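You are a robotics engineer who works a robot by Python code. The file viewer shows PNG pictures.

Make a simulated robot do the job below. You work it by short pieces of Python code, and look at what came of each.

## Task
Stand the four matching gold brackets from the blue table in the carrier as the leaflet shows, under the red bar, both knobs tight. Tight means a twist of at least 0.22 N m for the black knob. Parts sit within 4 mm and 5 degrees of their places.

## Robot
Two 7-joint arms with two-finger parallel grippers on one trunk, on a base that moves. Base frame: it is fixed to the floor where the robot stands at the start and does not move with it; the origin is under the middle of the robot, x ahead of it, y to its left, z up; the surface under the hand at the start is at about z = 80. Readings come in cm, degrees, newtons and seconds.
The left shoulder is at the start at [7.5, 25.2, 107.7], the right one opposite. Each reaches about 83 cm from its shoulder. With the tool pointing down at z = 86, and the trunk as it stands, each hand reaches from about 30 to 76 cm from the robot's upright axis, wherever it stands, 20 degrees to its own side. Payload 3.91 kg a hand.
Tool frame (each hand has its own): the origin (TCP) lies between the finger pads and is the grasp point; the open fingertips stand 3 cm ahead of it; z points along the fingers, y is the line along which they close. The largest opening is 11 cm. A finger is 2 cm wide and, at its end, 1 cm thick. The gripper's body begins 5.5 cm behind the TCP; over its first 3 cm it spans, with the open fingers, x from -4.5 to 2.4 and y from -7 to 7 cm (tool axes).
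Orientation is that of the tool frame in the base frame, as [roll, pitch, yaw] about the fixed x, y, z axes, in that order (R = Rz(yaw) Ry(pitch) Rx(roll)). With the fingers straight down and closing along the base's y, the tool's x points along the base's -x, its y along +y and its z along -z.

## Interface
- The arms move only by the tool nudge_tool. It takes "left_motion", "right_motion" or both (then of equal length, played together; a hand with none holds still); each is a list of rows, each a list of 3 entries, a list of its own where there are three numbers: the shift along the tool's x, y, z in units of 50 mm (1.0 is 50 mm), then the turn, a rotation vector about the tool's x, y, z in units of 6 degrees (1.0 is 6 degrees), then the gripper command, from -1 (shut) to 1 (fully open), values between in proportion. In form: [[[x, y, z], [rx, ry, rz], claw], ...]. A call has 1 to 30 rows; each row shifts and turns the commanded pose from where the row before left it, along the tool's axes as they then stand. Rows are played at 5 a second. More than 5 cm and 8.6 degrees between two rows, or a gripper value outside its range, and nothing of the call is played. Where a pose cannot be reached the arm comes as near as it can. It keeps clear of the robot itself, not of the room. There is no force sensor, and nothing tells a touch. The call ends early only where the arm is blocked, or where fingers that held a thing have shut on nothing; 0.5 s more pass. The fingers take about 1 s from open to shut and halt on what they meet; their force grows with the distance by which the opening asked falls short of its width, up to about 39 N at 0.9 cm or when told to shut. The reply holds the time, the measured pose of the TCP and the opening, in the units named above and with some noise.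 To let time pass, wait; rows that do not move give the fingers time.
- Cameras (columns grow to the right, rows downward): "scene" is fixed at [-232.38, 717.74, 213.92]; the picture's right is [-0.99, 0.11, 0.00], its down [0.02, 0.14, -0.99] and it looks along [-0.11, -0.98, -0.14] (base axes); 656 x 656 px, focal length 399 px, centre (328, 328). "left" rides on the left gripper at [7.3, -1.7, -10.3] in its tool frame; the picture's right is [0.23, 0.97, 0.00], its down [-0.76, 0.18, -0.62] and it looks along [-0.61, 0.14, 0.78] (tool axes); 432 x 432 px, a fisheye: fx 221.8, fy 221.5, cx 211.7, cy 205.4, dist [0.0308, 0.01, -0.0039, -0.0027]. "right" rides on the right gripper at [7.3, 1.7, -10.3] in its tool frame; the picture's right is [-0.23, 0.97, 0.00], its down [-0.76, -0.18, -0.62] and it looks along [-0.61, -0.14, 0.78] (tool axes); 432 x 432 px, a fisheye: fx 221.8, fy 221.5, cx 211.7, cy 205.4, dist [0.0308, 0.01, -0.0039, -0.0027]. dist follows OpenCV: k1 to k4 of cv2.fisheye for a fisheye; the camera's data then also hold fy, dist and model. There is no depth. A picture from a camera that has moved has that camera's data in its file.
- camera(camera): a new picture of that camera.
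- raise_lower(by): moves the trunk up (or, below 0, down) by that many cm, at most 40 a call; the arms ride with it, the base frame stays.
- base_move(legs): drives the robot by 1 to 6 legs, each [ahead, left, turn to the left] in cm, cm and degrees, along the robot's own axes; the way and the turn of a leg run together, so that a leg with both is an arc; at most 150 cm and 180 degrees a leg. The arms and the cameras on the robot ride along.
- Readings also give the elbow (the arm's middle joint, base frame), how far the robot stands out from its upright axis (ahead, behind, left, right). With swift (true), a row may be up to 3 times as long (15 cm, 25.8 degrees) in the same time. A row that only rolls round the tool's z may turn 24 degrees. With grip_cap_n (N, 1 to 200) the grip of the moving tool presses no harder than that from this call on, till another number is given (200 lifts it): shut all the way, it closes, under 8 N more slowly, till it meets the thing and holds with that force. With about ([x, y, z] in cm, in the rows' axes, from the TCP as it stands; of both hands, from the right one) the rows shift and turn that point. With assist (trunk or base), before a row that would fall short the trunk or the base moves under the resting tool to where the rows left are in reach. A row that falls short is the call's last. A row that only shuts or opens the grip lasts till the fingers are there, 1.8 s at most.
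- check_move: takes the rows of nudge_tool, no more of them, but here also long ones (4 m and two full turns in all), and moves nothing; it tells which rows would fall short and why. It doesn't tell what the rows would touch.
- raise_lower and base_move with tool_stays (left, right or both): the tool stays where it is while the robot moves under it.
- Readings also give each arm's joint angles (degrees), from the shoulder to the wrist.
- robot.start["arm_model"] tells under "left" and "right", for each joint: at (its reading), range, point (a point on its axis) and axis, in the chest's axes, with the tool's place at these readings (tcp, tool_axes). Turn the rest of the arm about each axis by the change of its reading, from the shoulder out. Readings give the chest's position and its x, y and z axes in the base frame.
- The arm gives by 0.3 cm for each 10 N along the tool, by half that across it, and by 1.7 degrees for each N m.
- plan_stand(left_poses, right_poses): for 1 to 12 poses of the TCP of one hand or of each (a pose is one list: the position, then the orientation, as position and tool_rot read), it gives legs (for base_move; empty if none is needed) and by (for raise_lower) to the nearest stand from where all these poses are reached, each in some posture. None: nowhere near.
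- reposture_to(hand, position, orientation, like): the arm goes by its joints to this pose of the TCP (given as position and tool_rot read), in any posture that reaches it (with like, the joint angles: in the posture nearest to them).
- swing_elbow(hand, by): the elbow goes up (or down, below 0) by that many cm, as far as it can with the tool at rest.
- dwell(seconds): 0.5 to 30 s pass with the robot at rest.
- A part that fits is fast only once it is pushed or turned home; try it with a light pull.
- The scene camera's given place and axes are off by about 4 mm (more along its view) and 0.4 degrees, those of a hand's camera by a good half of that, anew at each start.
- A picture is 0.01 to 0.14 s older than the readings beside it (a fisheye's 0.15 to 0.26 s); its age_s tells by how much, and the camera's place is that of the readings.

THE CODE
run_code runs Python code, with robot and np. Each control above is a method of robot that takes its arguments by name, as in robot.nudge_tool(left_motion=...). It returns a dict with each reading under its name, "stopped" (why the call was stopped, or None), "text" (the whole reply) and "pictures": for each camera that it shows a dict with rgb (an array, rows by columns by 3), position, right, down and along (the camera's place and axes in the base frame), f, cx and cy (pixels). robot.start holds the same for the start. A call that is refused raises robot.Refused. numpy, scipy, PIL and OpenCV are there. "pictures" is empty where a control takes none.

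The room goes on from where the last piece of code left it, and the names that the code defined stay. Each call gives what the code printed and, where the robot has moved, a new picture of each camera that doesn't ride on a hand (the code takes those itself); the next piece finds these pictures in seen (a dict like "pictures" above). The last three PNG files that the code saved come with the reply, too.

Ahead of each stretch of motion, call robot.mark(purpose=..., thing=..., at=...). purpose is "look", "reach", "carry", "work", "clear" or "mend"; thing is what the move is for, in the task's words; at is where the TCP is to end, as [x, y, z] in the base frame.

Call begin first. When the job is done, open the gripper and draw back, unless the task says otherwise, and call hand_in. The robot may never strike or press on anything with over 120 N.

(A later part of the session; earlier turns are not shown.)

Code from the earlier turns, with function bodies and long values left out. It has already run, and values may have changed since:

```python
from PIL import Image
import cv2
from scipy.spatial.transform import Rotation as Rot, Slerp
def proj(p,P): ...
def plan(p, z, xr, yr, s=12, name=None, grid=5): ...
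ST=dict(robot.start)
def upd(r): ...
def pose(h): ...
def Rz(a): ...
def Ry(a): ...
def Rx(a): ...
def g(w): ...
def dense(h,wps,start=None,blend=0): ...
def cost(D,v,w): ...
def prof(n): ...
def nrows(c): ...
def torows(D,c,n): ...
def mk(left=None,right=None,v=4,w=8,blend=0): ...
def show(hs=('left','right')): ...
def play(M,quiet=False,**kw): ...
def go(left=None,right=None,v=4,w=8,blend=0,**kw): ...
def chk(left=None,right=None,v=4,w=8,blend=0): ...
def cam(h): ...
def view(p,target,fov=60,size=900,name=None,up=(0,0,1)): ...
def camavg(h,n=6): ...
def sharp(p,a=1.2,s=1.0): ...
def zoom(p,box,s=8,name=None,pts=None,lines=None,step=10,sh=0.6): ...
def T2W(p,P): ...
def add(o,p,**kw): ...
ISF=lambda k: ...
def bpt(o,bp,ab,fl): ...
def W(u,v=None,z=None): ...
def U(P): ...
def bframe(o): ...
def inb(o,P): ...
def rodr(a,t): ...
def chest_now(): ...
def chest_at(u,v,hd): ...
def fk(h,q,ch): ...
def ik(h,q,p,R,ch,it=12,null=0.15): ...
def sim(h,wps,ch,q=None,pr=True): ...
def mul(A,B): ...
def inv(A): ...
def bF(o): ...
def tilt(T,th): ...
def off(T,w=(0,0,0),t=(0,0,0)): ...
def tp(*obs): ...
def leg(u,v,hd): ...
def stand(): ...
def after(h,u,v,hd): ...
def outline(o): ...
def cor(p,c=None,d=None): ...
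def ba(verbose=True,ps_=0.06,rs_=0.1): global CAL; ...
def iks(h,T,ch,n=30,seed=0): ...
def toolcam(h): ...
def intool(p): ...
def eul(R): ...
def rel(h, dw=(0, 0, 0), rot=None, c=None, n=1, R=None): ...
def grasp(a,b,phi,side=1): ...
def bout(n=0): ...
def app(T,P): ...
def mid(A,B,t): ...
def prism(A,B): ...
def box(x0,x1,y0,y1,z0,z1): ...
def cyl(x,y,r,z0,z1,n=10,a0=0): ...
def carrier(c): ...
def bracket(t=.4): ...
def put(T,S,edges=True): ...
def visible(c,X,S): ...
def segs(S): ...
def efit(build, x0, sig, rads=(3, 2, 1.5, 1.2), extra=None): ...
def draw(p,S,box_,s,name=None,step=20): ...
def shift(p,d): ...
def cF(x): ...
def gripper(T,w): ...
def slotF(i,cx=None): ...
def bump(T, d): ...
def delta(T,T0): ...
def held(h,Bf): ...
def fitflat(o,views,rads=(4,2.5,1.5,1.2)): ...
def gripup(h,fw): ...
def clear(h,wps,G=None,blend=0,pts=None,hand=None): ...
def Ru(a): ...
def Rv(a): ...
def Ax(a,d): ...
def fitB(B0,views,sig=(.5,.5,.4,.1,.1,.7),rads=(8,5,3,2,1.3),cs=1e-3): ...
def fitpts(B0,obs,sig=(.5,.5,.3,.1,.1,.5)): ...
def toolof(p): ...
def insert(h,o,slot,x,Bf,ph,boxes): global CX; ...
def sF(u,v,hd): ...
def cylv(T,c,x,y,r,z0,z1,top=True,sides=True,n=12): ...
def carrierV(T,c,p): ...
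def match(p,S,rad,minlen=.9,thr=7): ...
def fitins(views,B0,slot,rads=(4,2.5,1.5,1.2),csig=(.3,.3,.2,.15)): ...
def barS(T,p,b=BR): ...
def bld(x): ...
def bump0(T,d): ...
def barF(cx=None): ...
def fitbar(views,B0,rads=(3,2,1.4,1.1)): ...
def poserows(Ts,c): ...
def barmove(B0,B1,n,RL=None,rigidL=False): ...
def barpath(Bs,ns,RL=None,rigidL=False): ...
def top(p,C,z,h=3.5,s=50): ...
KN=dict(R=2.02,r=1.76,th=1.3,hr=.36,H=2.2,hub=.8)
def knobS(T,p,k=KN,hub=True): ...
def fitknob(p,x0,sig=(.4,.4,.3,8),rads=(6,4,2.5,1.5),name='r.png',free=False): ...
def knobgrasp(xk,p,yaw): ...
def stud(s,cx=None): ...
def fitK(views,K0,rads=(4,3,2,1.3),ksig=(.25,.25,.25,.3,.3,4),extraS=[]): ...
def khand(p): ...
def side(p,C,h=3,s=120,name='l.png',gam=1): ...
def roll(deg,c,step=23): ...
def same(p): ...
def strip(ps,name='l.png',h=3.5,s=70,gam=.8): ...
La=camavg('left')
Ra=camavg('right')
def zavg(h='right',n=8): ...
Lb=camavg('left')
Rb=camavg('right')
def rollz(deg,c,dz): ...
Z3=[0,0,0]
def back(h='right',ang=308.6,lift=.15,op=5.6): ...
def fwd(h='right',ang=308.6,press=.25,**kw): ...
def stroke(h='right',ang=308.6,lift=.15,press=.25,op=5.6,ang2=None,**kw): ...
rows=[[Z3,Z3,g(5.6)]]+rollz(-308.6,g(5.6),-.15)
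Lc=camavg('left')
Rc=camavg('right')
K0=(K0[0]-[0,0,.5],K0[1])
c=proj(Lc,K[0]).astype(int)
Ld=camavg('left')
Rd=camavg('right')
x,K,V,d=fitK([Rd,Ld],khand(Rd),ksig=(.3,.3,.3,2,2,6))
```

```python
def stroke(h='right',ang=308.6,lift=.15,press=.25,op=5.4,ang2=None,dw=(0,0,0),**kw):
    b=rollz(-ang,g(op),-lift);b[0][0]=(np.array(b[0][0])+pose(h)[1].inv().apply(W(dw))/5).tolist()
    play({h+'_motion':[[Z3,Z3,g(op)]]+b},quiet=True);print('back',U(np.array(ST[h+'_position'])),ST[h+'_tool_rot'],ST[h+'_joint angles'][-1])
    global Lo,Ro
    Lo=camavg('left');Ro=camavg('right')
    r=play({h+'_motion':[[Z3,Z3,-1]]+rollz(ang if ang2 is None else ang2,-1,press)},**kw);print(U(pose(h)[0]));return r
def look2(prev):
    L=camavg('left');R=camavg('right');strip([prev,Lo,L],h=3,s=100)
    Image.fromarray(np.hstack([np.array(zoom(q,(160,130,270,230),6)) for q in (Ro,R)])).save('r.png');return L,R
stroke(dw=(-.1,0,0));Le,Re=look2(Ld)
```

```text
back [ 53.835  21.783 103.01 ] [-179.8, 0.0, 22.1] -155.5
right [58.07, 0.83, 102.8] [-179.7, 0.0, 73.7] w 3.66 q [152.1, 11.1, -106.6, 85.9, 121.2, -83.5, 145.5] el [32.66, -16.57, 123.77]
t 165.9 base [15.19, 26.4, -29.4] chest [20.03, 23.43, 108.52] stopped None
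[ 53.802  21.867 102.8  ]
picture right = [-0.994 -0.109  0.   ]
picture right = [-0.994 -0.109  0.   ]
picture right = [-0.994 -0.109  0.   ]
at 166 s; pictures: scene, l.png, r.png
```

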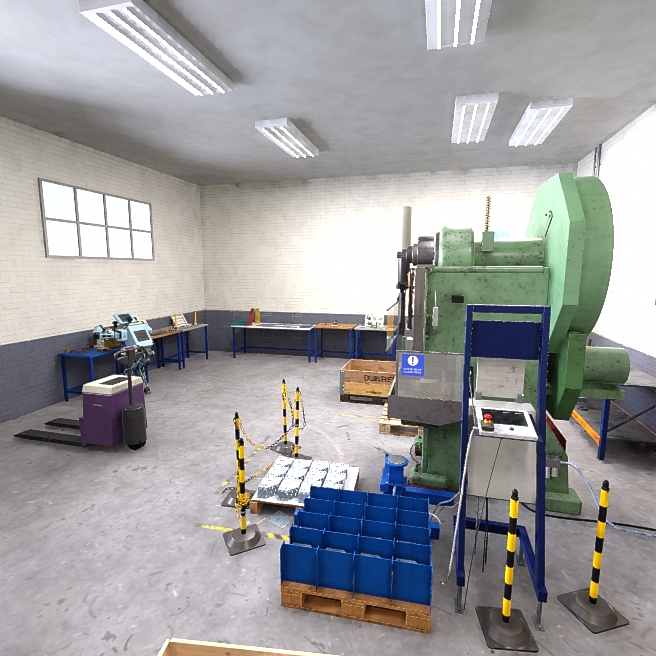

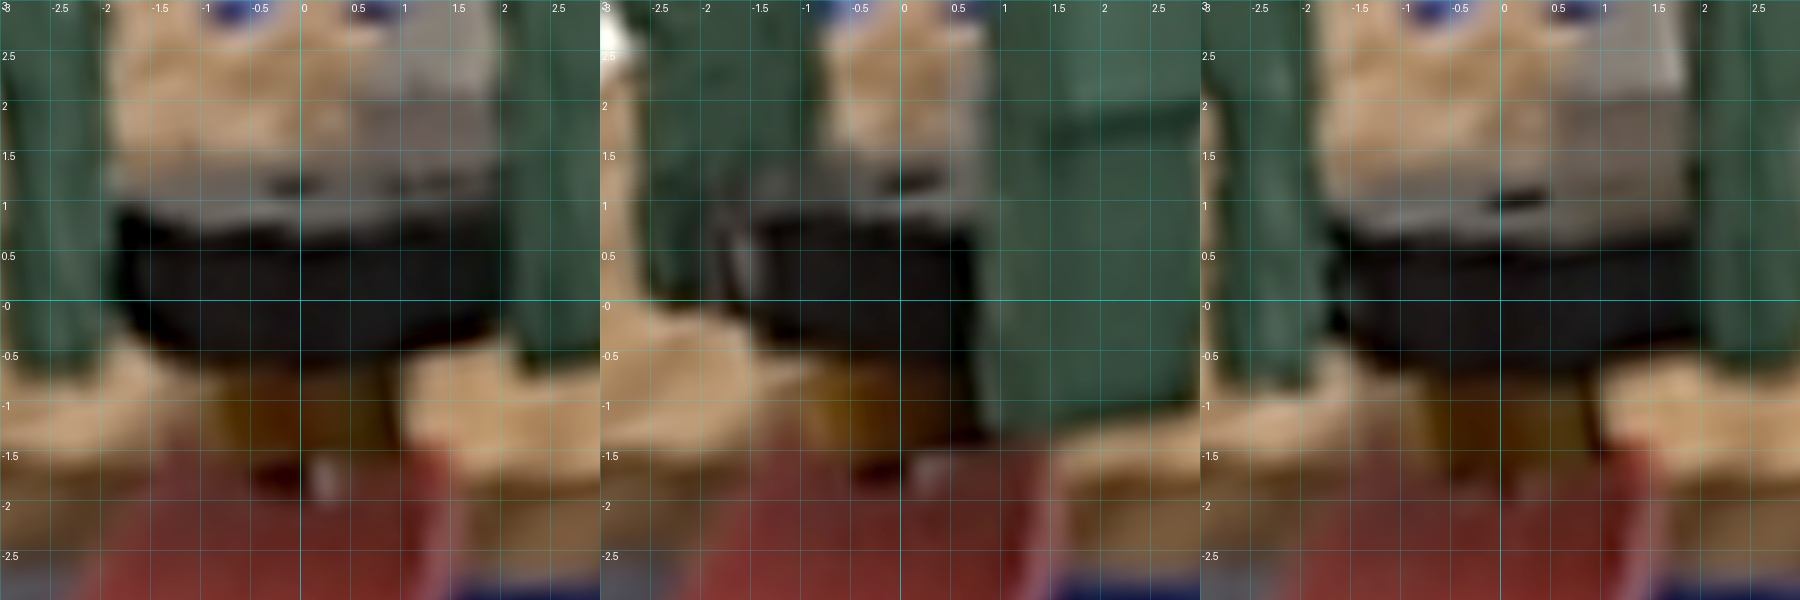

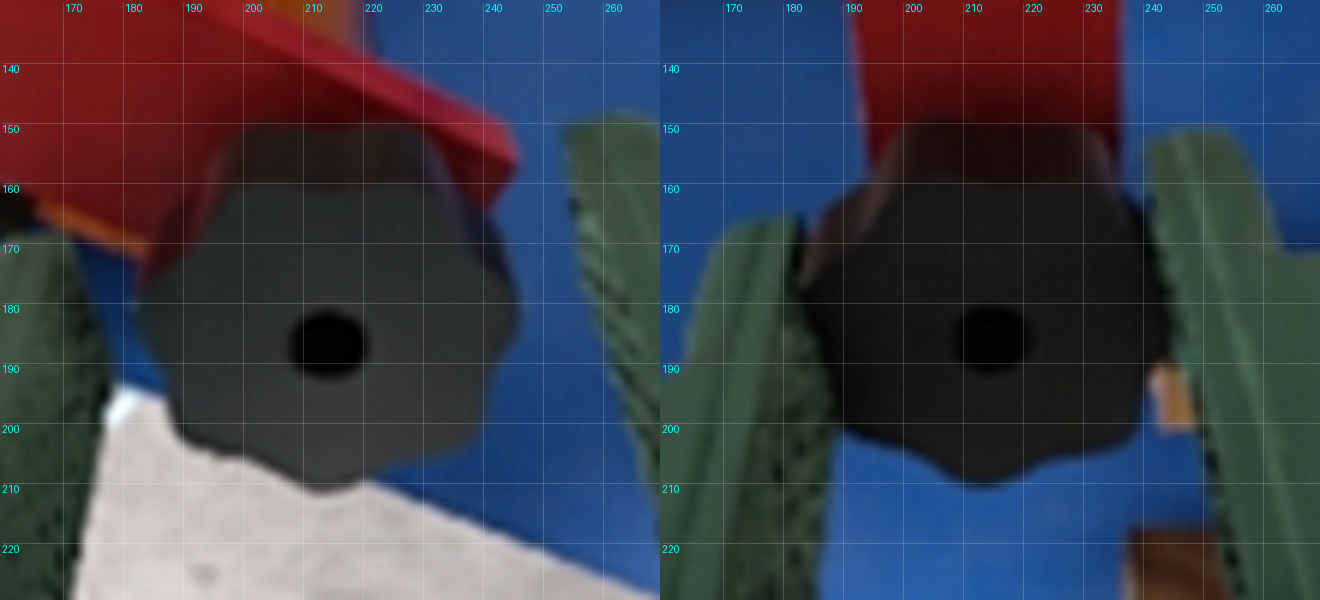

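```python
x,K,V,d=fitK([Re,Le],khand(Re),ksig=(.3,.3,.3,2,2,6))
c=proj(Le,K[0]).astype(int);draw(*V[1],(c[0]-25,c[1]-30,c[0]+25,c[1]+15),18,'l.png')
def lobe(p,z=1.28,c=(-.1,0)):
    T=toolof(p);th=np.radians(np.arange(0,360,2.));rr=np.arange(1.55,2.35,.02)
    A,B=np.meshgrid(th,rr,indexing='ij');P=np.stack([c[0]+B*np.cos(A),c[1]+B*np.sin(A),z+0*A],-1)
    uv=proj(p,(T[1].apply(P.reshape(-1,3))+T[0]).reshape(P.shape)).astype(np.float32)
    a=cv2.remap(p['rgb'],uv[...,0],uv[...,1],cv2.INTER_CUBIC).astype(float);a=np.log(a+15)
    e=np.linalg.norm(cv2.GaussianBlur(np.gradient(a,axis=1),(0,0),1.5),axis=2);e/=e.max(1,keepdims=True)+.004
    m=np.abs(np.cos(th))>.45;best=(-1,)
    for ph in np.arange(-25.7,25.7,.5):
        for dx in np.arange(-.2,.21,.04):
            for dy in np.arange(-.16,.17,.04):
                r=(KN['R']+KN['r'])/2+(KN['R']-KN['r'])/2*np.cos(7*(th-np.pi-np.radians(ph)))+dx*np.cos(th)+dy*np.sin(th)
                s=e[np.arange(len(th)),np.clip(np.round((r-1.55)/.02).astype(int),0,len(rr)-1)][m].mean()
                if s>best[0]: best=(s,ph,dx,dy)
    return np.array(best)
print(KN)
for q in (Ra,Rb,Rc,Rd,Ro,Re): print(lobe(q))
```

```text
n [126, 369] cost/n 0.045
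carrier [52.195 34.366 80.856 -0.145] corr [ 0.063  0.018 -0.006  0.391 -0.626 -3.119] bar [ 0.    -0.026  0.005] cams [ 0.025 -0.037  0.024  0.029  0.103  0.018 -0.044  0.036  0.009 -0.114 -0.11  -0.12 ]
hub bottom - stud tip [ 0.403 -0.169 -1.497]
{'R': 2.02, 'r': 1.79, 'th': 1.5, 'hr': 0.4, 'H': 2.45, 'hub': 1.02}
[ 0.752 13.8    0.     0.   ]
[ 0.797 13.8    0.     0.   ]
[ 0.718 20.3    0.2    0.04 ]
[ 0.765 16.8   -0.04   0.04 ]
[ 0.815 13.3   -0.04  -0.04 ]
[ 0.801 16.8    0.04   0.04 ]
at 166 s; pictures: l.png
```

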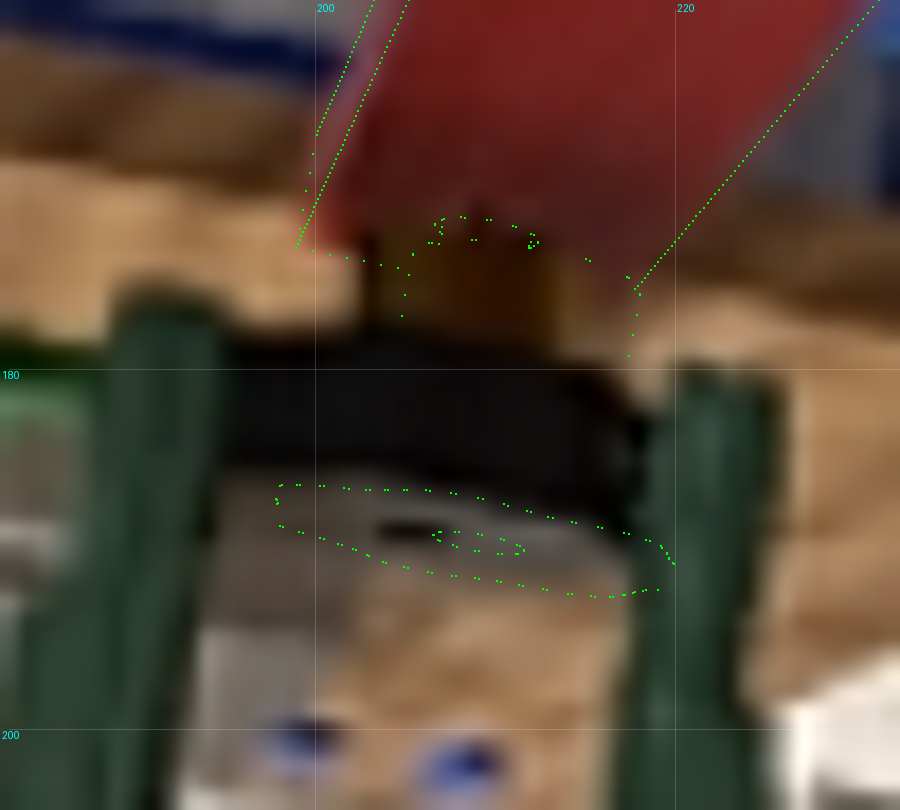

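```python
robot.mark(purpose='work',thing='black knob on the right post',at=[58.05,0.8,102.7])
stroke(lift=.08,press=.18,grip_cap_n=20);Lf,Rf=look2(Le);print(lobe(Ro),lobe(Rf))
```

```text
back [ 53.856  21.921 102.82 ] [-179.8, 0.0, 22.1] -155.6
right [58.02, 0.86, 102.67] [-179.9, -0.3, 73.3] w 3.8 q [151.2, 11.6, -105.4, 86.4, 120.0, -83.8, 146.5] el [32.59, -16.83, 123.45]
t 174.2 base [15.2, 26.4, -29.4] chest [20.08, 23.44, 108.54] stopped None
[ 53.744  21.877 102.67 ]
picture right = [-0.994 -0.109  0.   ]
picture right = [-0.994 -0.109  0.   ]
picture right = [-0.994 -0.109  0.   ]
[ 0.773 15.8   -0.08   0.08 ] [ 0.781 16.3   -0.04   0.   ]
at 174 s; pictures: scene, l.png, r.png
```

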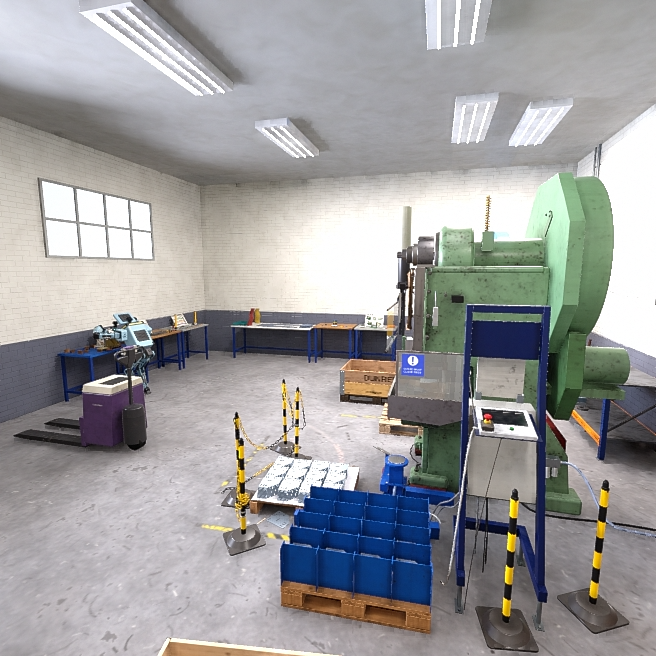

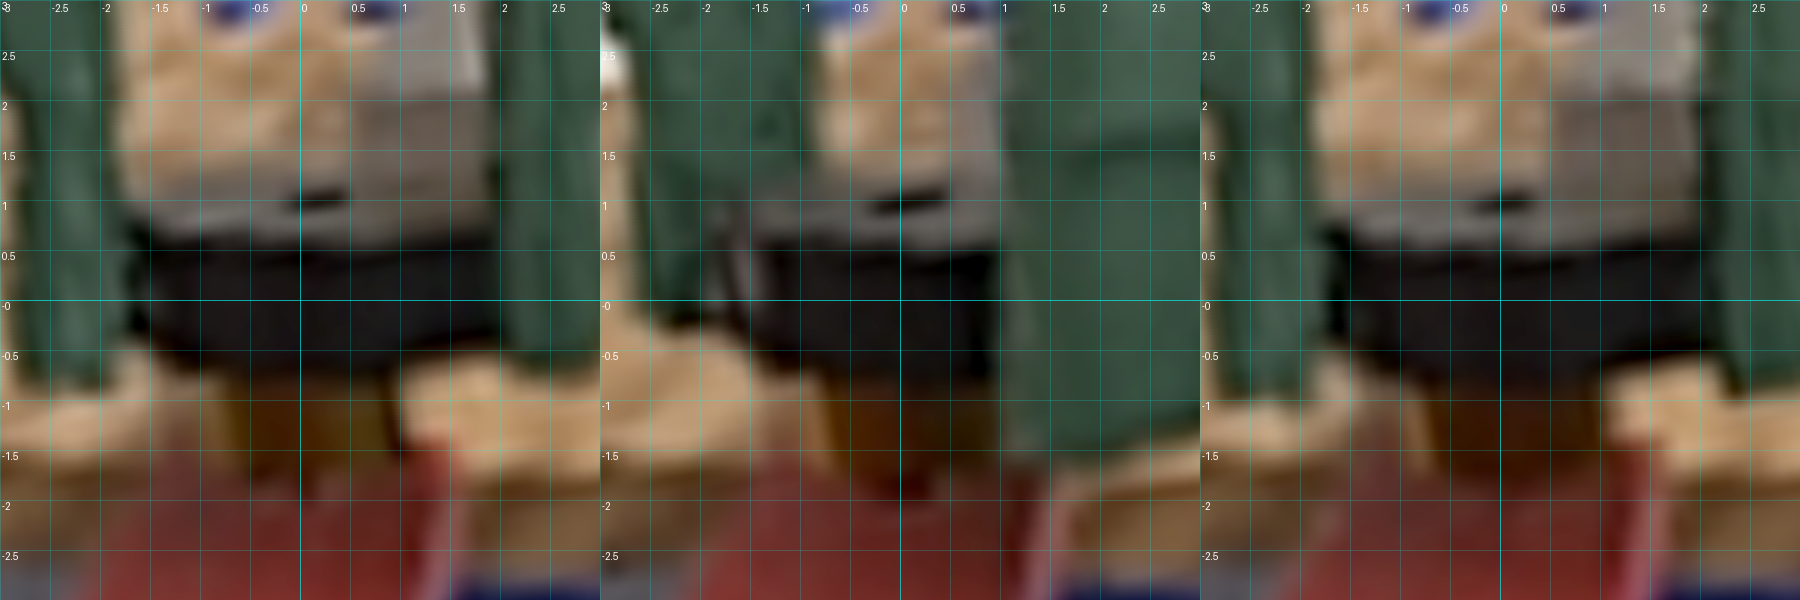

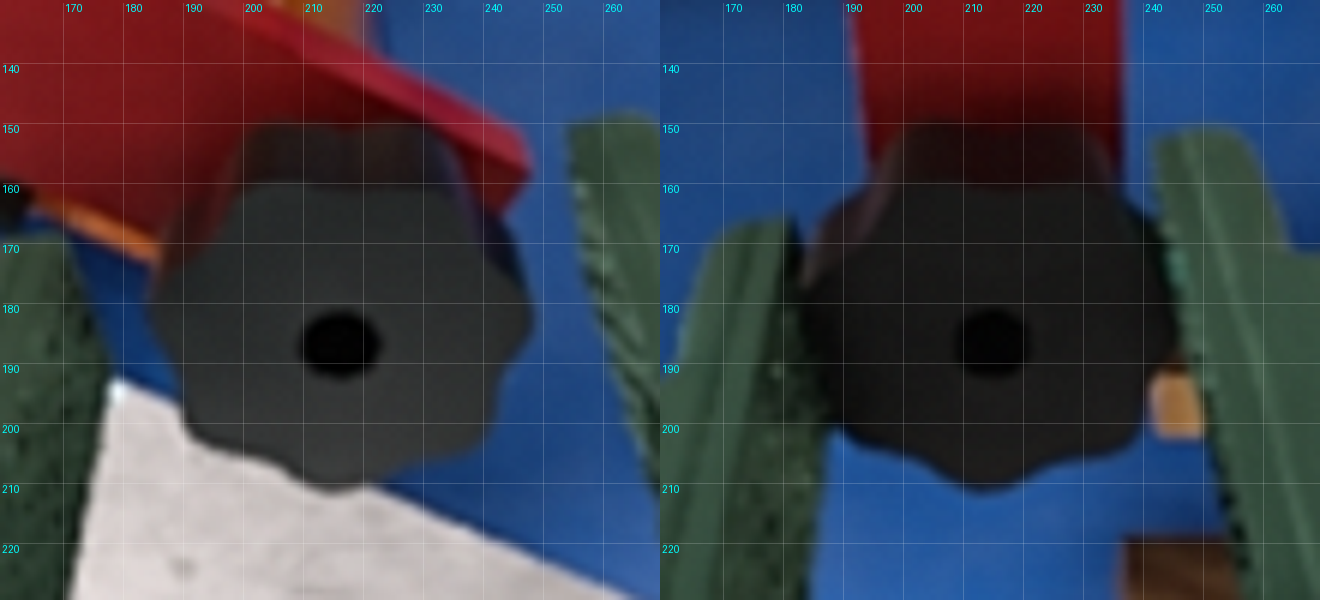

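```python
def wrap(a,p): return (a+p/2)%p-p/2
def segstroke(h='right',parts=(116,116,76.6),lift=.08,press=.17,op=5.4,dw=(0,0,0),ang=308.6,doback=True,**kw):
    global Lo,Ro,Rs
    if doback:
        b=rollz(-ang,g(op),-lift);b[0][0]=(np.array(b[0][0])+pose(h)[1].inv().apply(W(dw))/5).tolist()
        play({h+'_motion':[[Z3,Z3,g(op)]]+b},quiet=True)
    print('back',U(np.array(ST[h+'_position'])),ST[h+'_tool_rot'],ST[h+'_joint angles'][-1])
    Lo=camavg('left');Ro=camavg('right');ph=lobe(Ro)[1];y=ST[h+'_tool_rot'][2];Rs=[];print('phase',ph)
    for i,a in enumerate(parts):
        r=play({h+'_motion':([[Z3,Z3,-1]]+rollz(a,-1,press)) if i==0 else roll(a,-1)},quiet=True,**kw);y-=a
        Rs.append(camavg(h,3));l=lobe(Rs[-1]);print(a,'phase',l,'yaw lag',round(wrap(ST[h+'_tool_rot'][2]-y,360),2),'w',ST[h+'_grip_width'],U(pose(h)[0]),'j7',ST[h+'_joint angles'][-1],'t',ST['time'])
        if r['stopped'] or abs(wrap(l[1]-ph,360/7))>4.5: return True
        ph=l[1]
    return False
robot.mark(purpose='work',thing='black knob on the right post',at=[58.05,0.8,102.6])
print(segstroke());Lg,Rg=look2(Lf)
```

```text
back [ 53.759  21.84  102.74 ] [-179.6, 0.0, 22.4] -155.6
phase 12.3
116 phase [ 0.718 16.3    0.08   0.04 ] yaw lag -0.5 w 3.74 [ 53.717  21.673 102.71 ] j7 -41.4 t 180.8
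116 phase [ 0.736 13.3    0.16   0.04 ] yaw lag -0.7 w 3.65 [ 53.761  21.669 102.58 ] j7 71.0 t 182.5
76.6 phase [ 0.81 13.3   0.16  0.04] yaw lag -0.6 w 3.65 [ 53.744  21.63  102.56 ] j7 144.4 t 183.9
False
picture right = [-0.994 -0.109  0.   ]
picture right = [-0.994 -0.109  0.   ]
picture right = [-0.994 -0.109  0.   ]
at 184 s; pictures: scene, l.png, r.png
```

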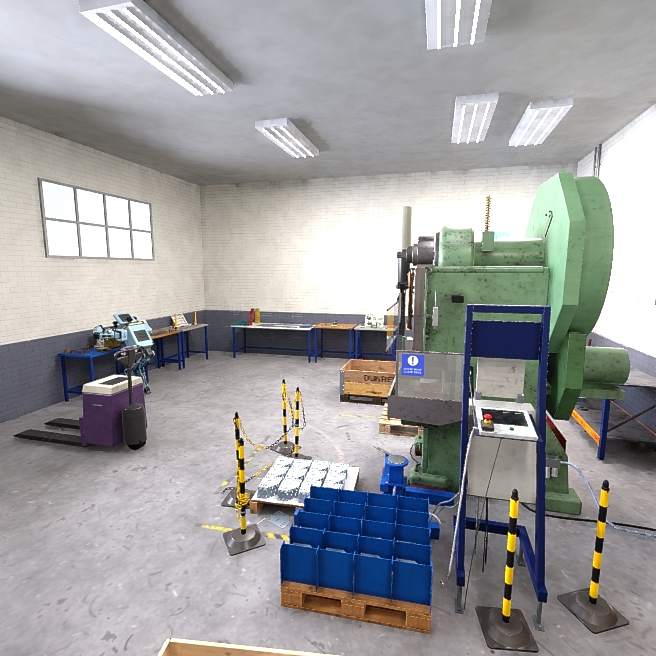

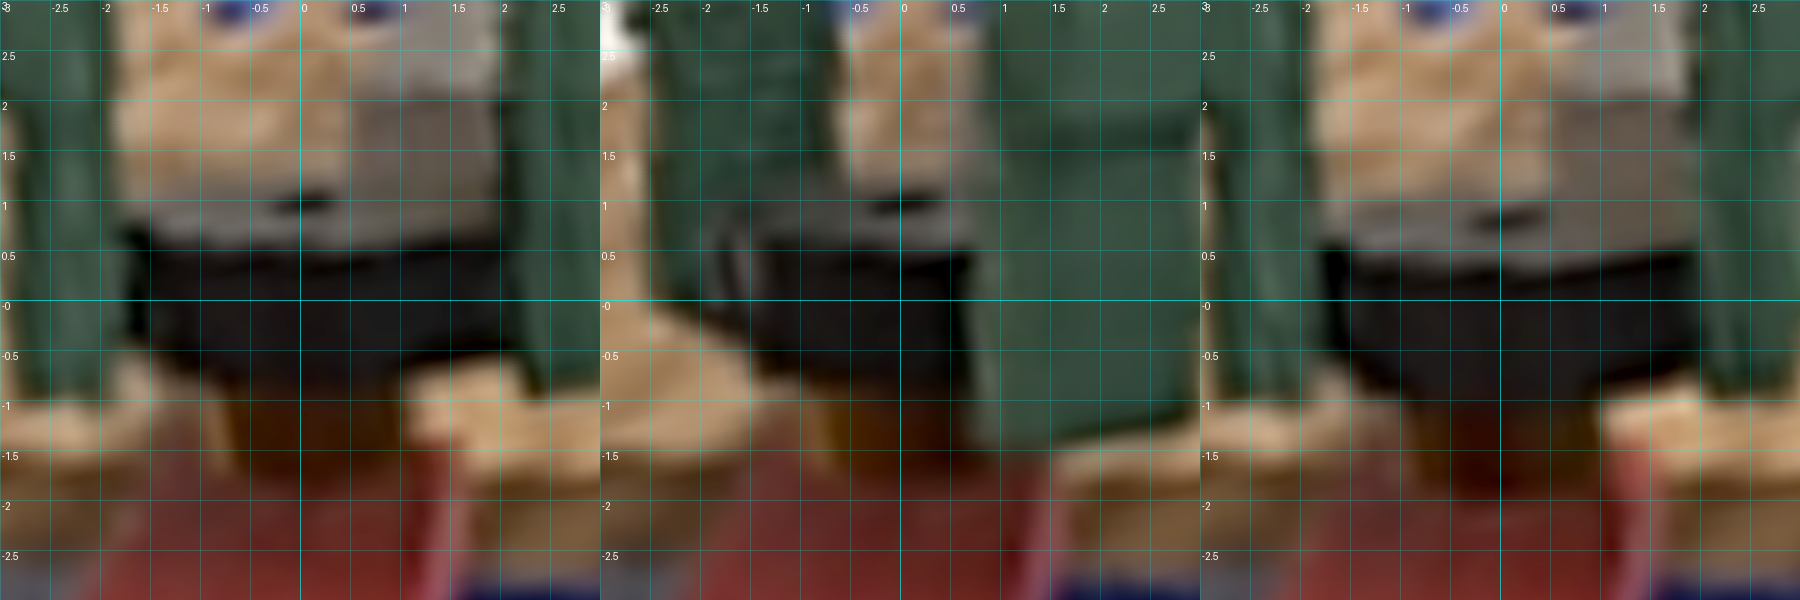

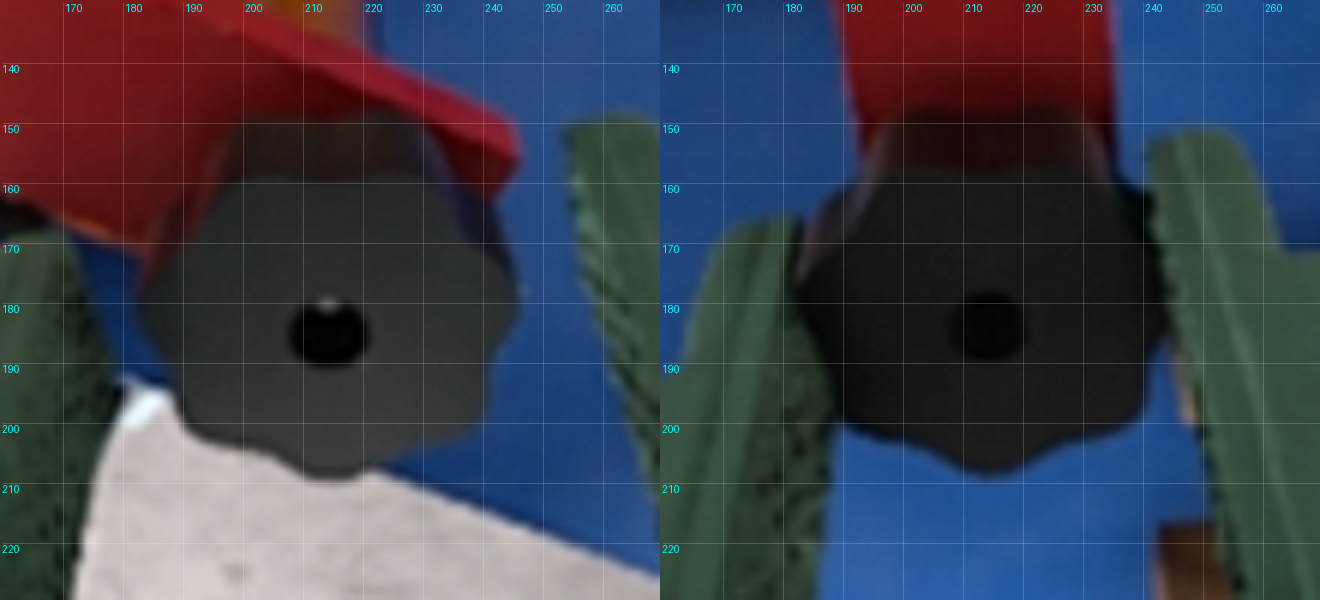

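```python
robot.mark(purpose='work',thing='black knob on the right post',at=[58.0,0.75,102.4])
print(segstroke(parts=(66,66,66,66,44.6),lift=0,press=.12));Lh,Rh=look2(Lg)
```

```text
back [ 53.755  21.849 102.54 ] [-180.0, 0.1, 22.0] -155.4
phase 13.3
66 phase [ 0.615 11.8   -0.08   0.04 ] yaw lag 0.1 w 3.83 [ 53.944  21.612 102.56 ] j7 -90.1 t 190.5
66 phase [ 0.709 12.3   -0.04   0.   ] yaw lag 0.1 w 3.83 [ 53.674  21.506 102.47 ] j7 -25.4 t 191.8
66 phase [ 0.758 12.8   -0.04   0.   ] yaw lag 0.3 w 3.83 [ 53.627  21.627 102.5  ] j7 39.1 t 193.0
66 phase [  0.736 -17.7     0.12    0.   ] yaw lag 0.8 w 3.72 [ 53.811  21.678 102.42 ] j7 101.7 t 194.3
True
picture right = [-0.994 -0.109  0.   ]
picture right = [-0.994 -0.109  0.   ]
picture right = [-0.994 -0.109  0.   ]
at 194 s; pictures: scene, l.png, r.png
```

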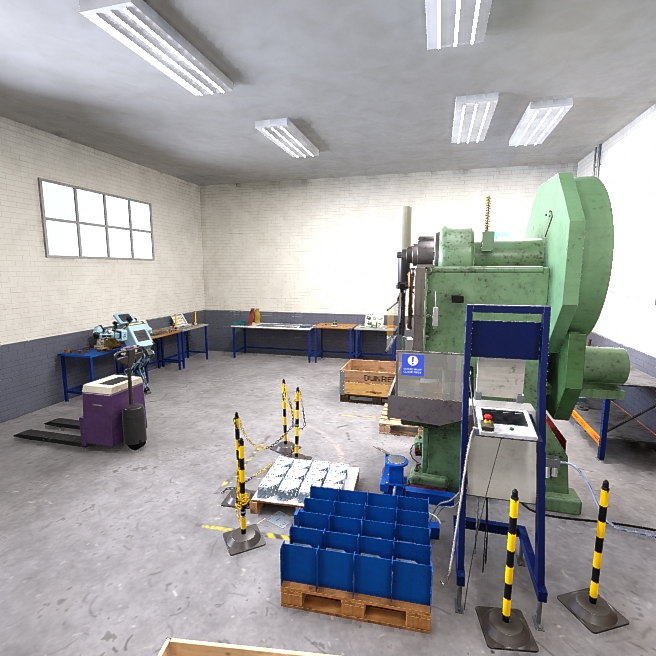

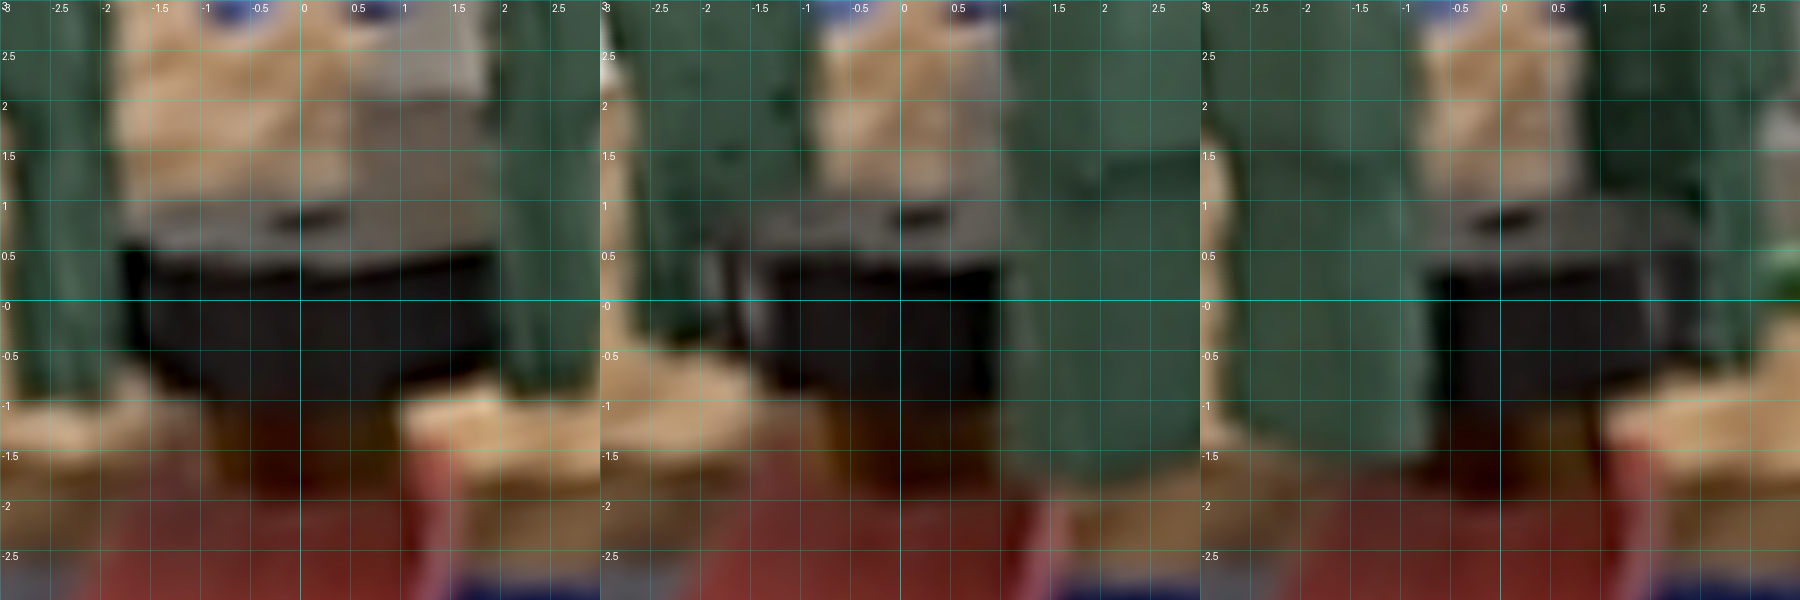

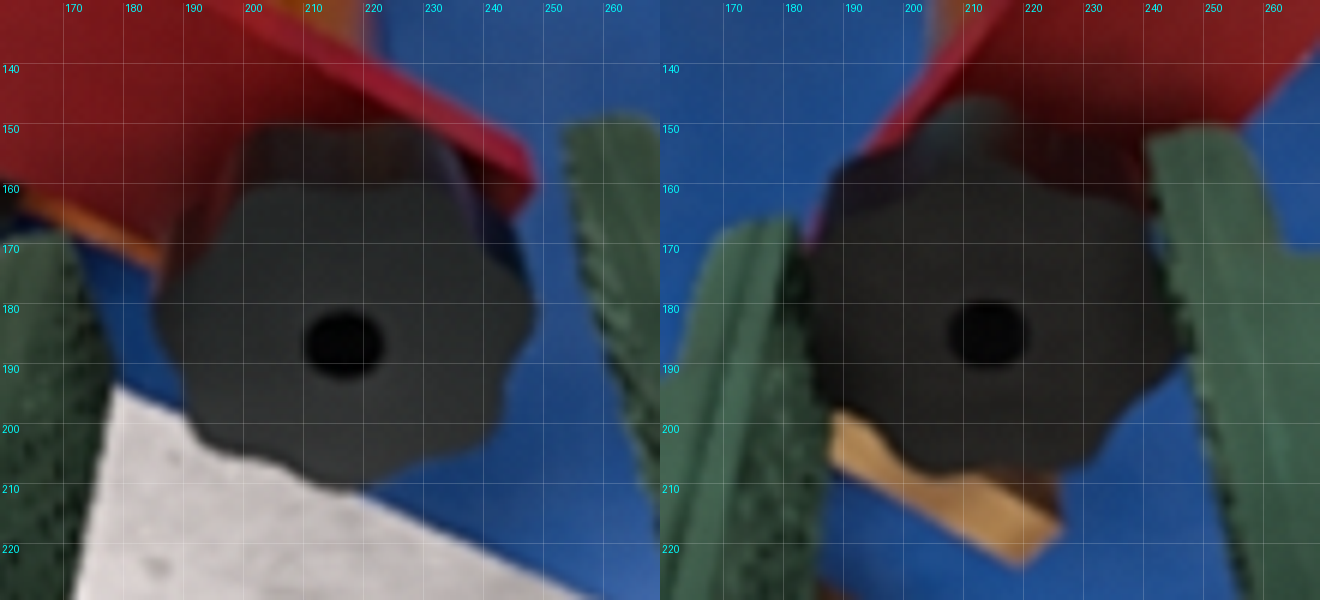

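```python
def flow(p,q,box):
    x0,y0,x1,y1=box;a=cv2.cvtColor(p['rgb'],cv2.COLOR_RGB2GRAY).astype(np.float32)[y0:y1,x0:x1];b=cv2.cvtColor(q['rgb'],cv2.COLOR_RGB2GRAY).astype(np.float32)[y0:y1,x0:x1]
    return cv2.findTransformECC(a,b,np.eye(2,3,dtype=np.float32),cv2.MOTION_TRANSLATION,(3,100,1e-6),None,3)[1][:,2]
print('left stud',flow(La,Lh,(255,40,305,110)),flow(Lg,Lh,(255,40,305,110)),'leaflet',flow(La,Lh,(340,110,400,230)),flow(Lg,Lh,(340,110,400,230)))
if np.linalg.norm(flow(Lg,Lh,(255,40,305,110)))<4:
    y0=ST['right_tool_rot'][2]
    play({'right_motion':[[Z3,Z3,-1]]+[[Z3,[0,0,4/6],-1]]*3},grip_cap_n=28)
    Li=camavg('left');Ri=camavg('right');print(lobe(Rh),lobe(Ri),'lag',ST['right_tool_rot'][2]-(y0-12));print('left stud',flow(Lh,Li,(255,40,305,110)),'leaflet',flow(Lh,Li,(340,110,400,230)))
    Image.fromarray(np.hstack([Li['rgb'],Ri['rgb']])).resize((1728,864),Image.BICUBIC).save('r.png')
```

```text
left stud [0.357 0.203] [-0.333  0.792] leaflet [0.06  0.142] [-0.184  0.323]
right [57.94, 0.66, 102.46] [-179.9, -0.1, 106.7] w 3.79 q [150.4, 11.7, -104.8, 86.4, 119.1, -84.4, 113.5] el [33.09, -16.96, 123.1]
t 195.5 base [15.19, 26.4, -29.4] chest [20.03, 23.4, 108.77] stopped None
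[  0.734 -17.7     0.12    0.   ] [ 0.729 23.3    0.     0.04 ] lag -0.09999999999999432
left stud [ 0.209 -0.804] leaflet [ 0.127 -0.28 ]
at 196 s; pictures: scene, r.png
```

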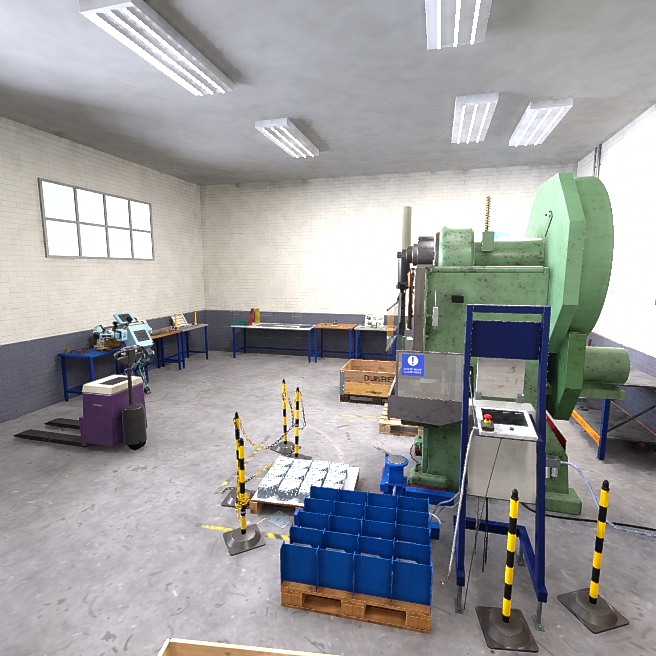

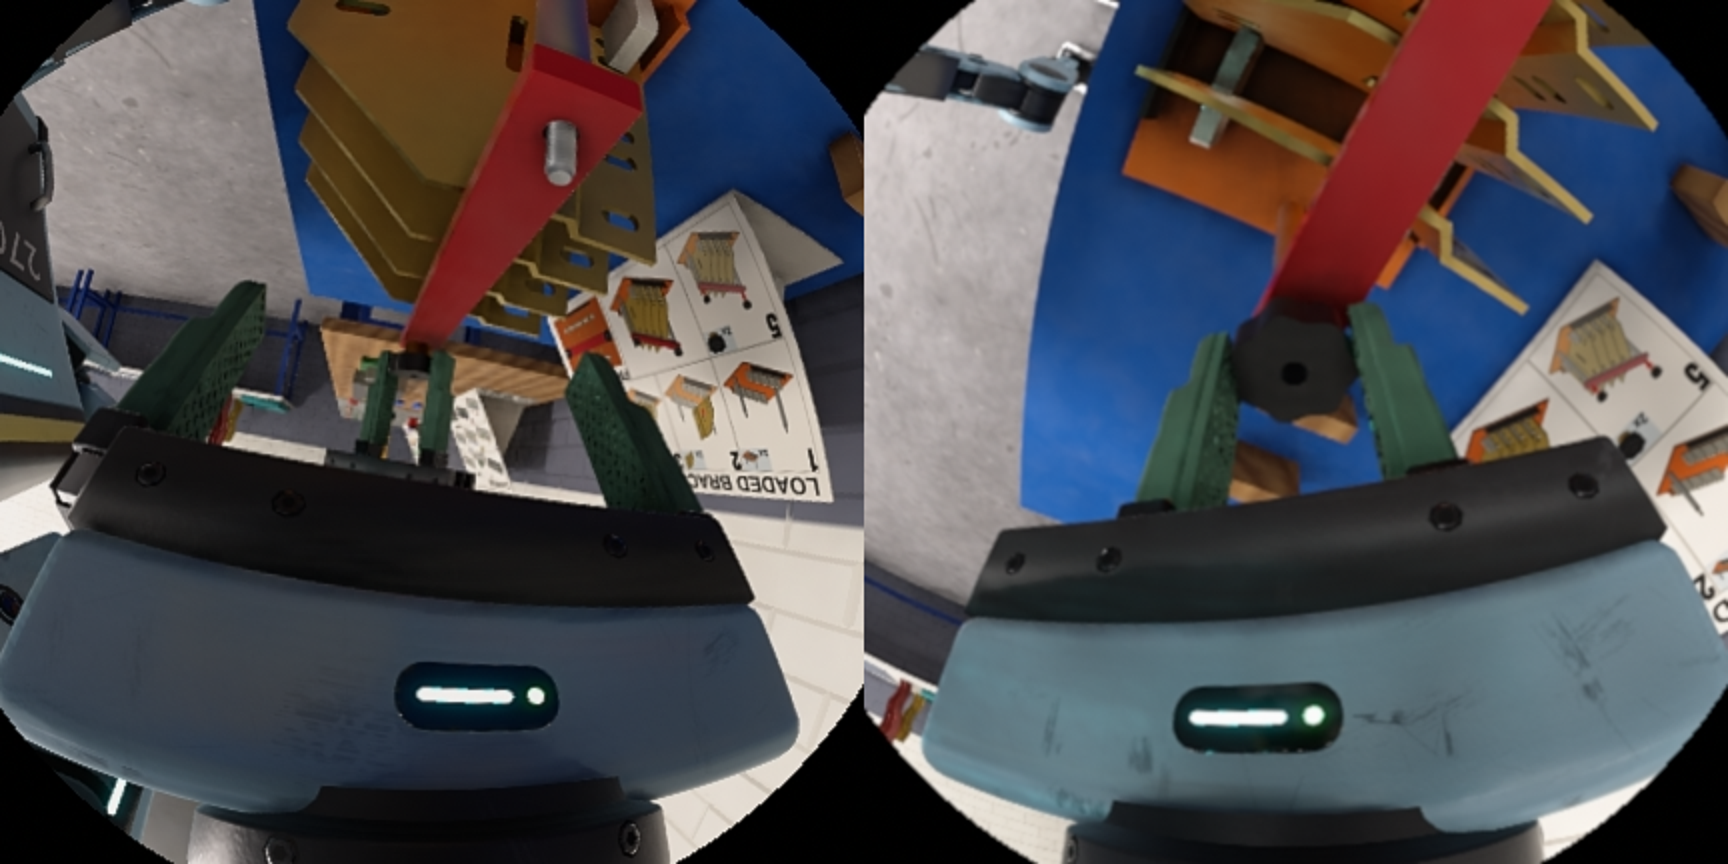

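```python
robot.mark(purpose='clear',thing='black knob on the right post',at=[57.94,0.66,102.46])
qa=np.array(ST['right_joint angles'])
play({'right_motion':[[Z3,Z3,g(6.5)]]})
Lj=camavg('left');Rj=camavg('right')
def relrot(p,q): return (toolof(p)[1].inv()*toolof(q)[1]).as_rotvec(degrees=True)
print('readings',relrot(Ri,Rj),np.array(ST['right_joint angles'])-qa,lobe(Rj))
def unproj(p,uv):
    Km=np.array([[221.8,0,211.7],[0,221.5,205.4],[0,0,1]]);n=cv2.fisheye.undistortPoints(np.array(uv,np.float64).reshape(-1,1,2),Km,np.array([0.0308,0.01,-0.0039,-0.0027])).reshape(-1,2)
    d=n[:,:1]*p['right']+n[:,1:]*p['down']+p['along'];return d/np.linalg.norm(d,axis=1,keepdims=True)
def picrot(p,q,zs=80.3,vis=None):
    a,b=[cv2.cvtColor(s['rgb'],cv2.COLOR_RGB2GRAY) for s in (p,q)];m=np.zeros_like(a);cv2.circle(m,(212,205),215,255,-1);m[205:]=0;m[135:,130:305]=0
    P=cv2.goodFeaturesToTrack(a,150,.02,6,mask=m);Q,st,er=cv2.calcOpticalFlowPyrLK(a,b,P,None,winSize=(15,15));P=P[st[:,0]>0,0];Q=Q[st[:,0]>0,0]
    d=unproj(p,P);t=(zs-p['position'][2])/np.minimum(d[:,2],-.05);X=p['position']+d*t[:,None];fl=np.array([U(k)[0]<35.5 for k in X]);col=p['rgb'][P[:,1].astype(int),P[:,0].astype(int)].astype(float)
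    t[fl]=(15-p['position'][2])/np.minimum(d[fl,2],-.2);X=p['position']+d*t[:,None];T=toolof(p)
    from scipy.optimize import least_squares
    def f(x):
        R=Rot.from_rotvec(T[1].apply(x[:3]),degrees=True);return np.r_[(proj(p,R.inv().apply(X-T[0]-x[3:])+T[0])-Q).ravel(),x[3:]]
    s=least_squares(f,np.zeros(6),loss='soft_l1',f_scale=.2);return s.x,len(P),fl.sum(),np.median(abs(s.fun))
print(picrot(Ri,Rj))
Image.fromarray(np.hstack([np.array(zoom(q,(160,130,270,230),6)) for q in (Ri,Rj)])).save('r.png');strip([Lg,Li,Lj],h=3,s=100)
```

```text
right [58.08, 0.78, 102.5] [180.0, -0.2, 106.0] w 6.52 q [150.4, 11.6, -104.8, 86.3, 119.2, -84.3, 114.2] el [33.09, -16.96, 123.1]
t 196.2 base [15.19, 26.4, -29.4] chest [20.05, 23.42, 108.77] stopped None
readings [-0.     0.177  0.696] [ 0.  -0.1  0.  -0.1  0.1  0.1  0.7] [ 0.687 21.8   -0.12  -0.16 ]
(array([0.006, 0.481, 1.447, 0.284, 0.114, 0.133]), 85, np.int64(17), np.float64(0.3193906322352973))
picture right = [-0.994 -0.109  0.   ]
picture right = [-0.994 -0.109  0.   ]
picture right = [-0.994 -0.109  0.   ]
at 196 s; pictures: scene, r.png, l.png
```

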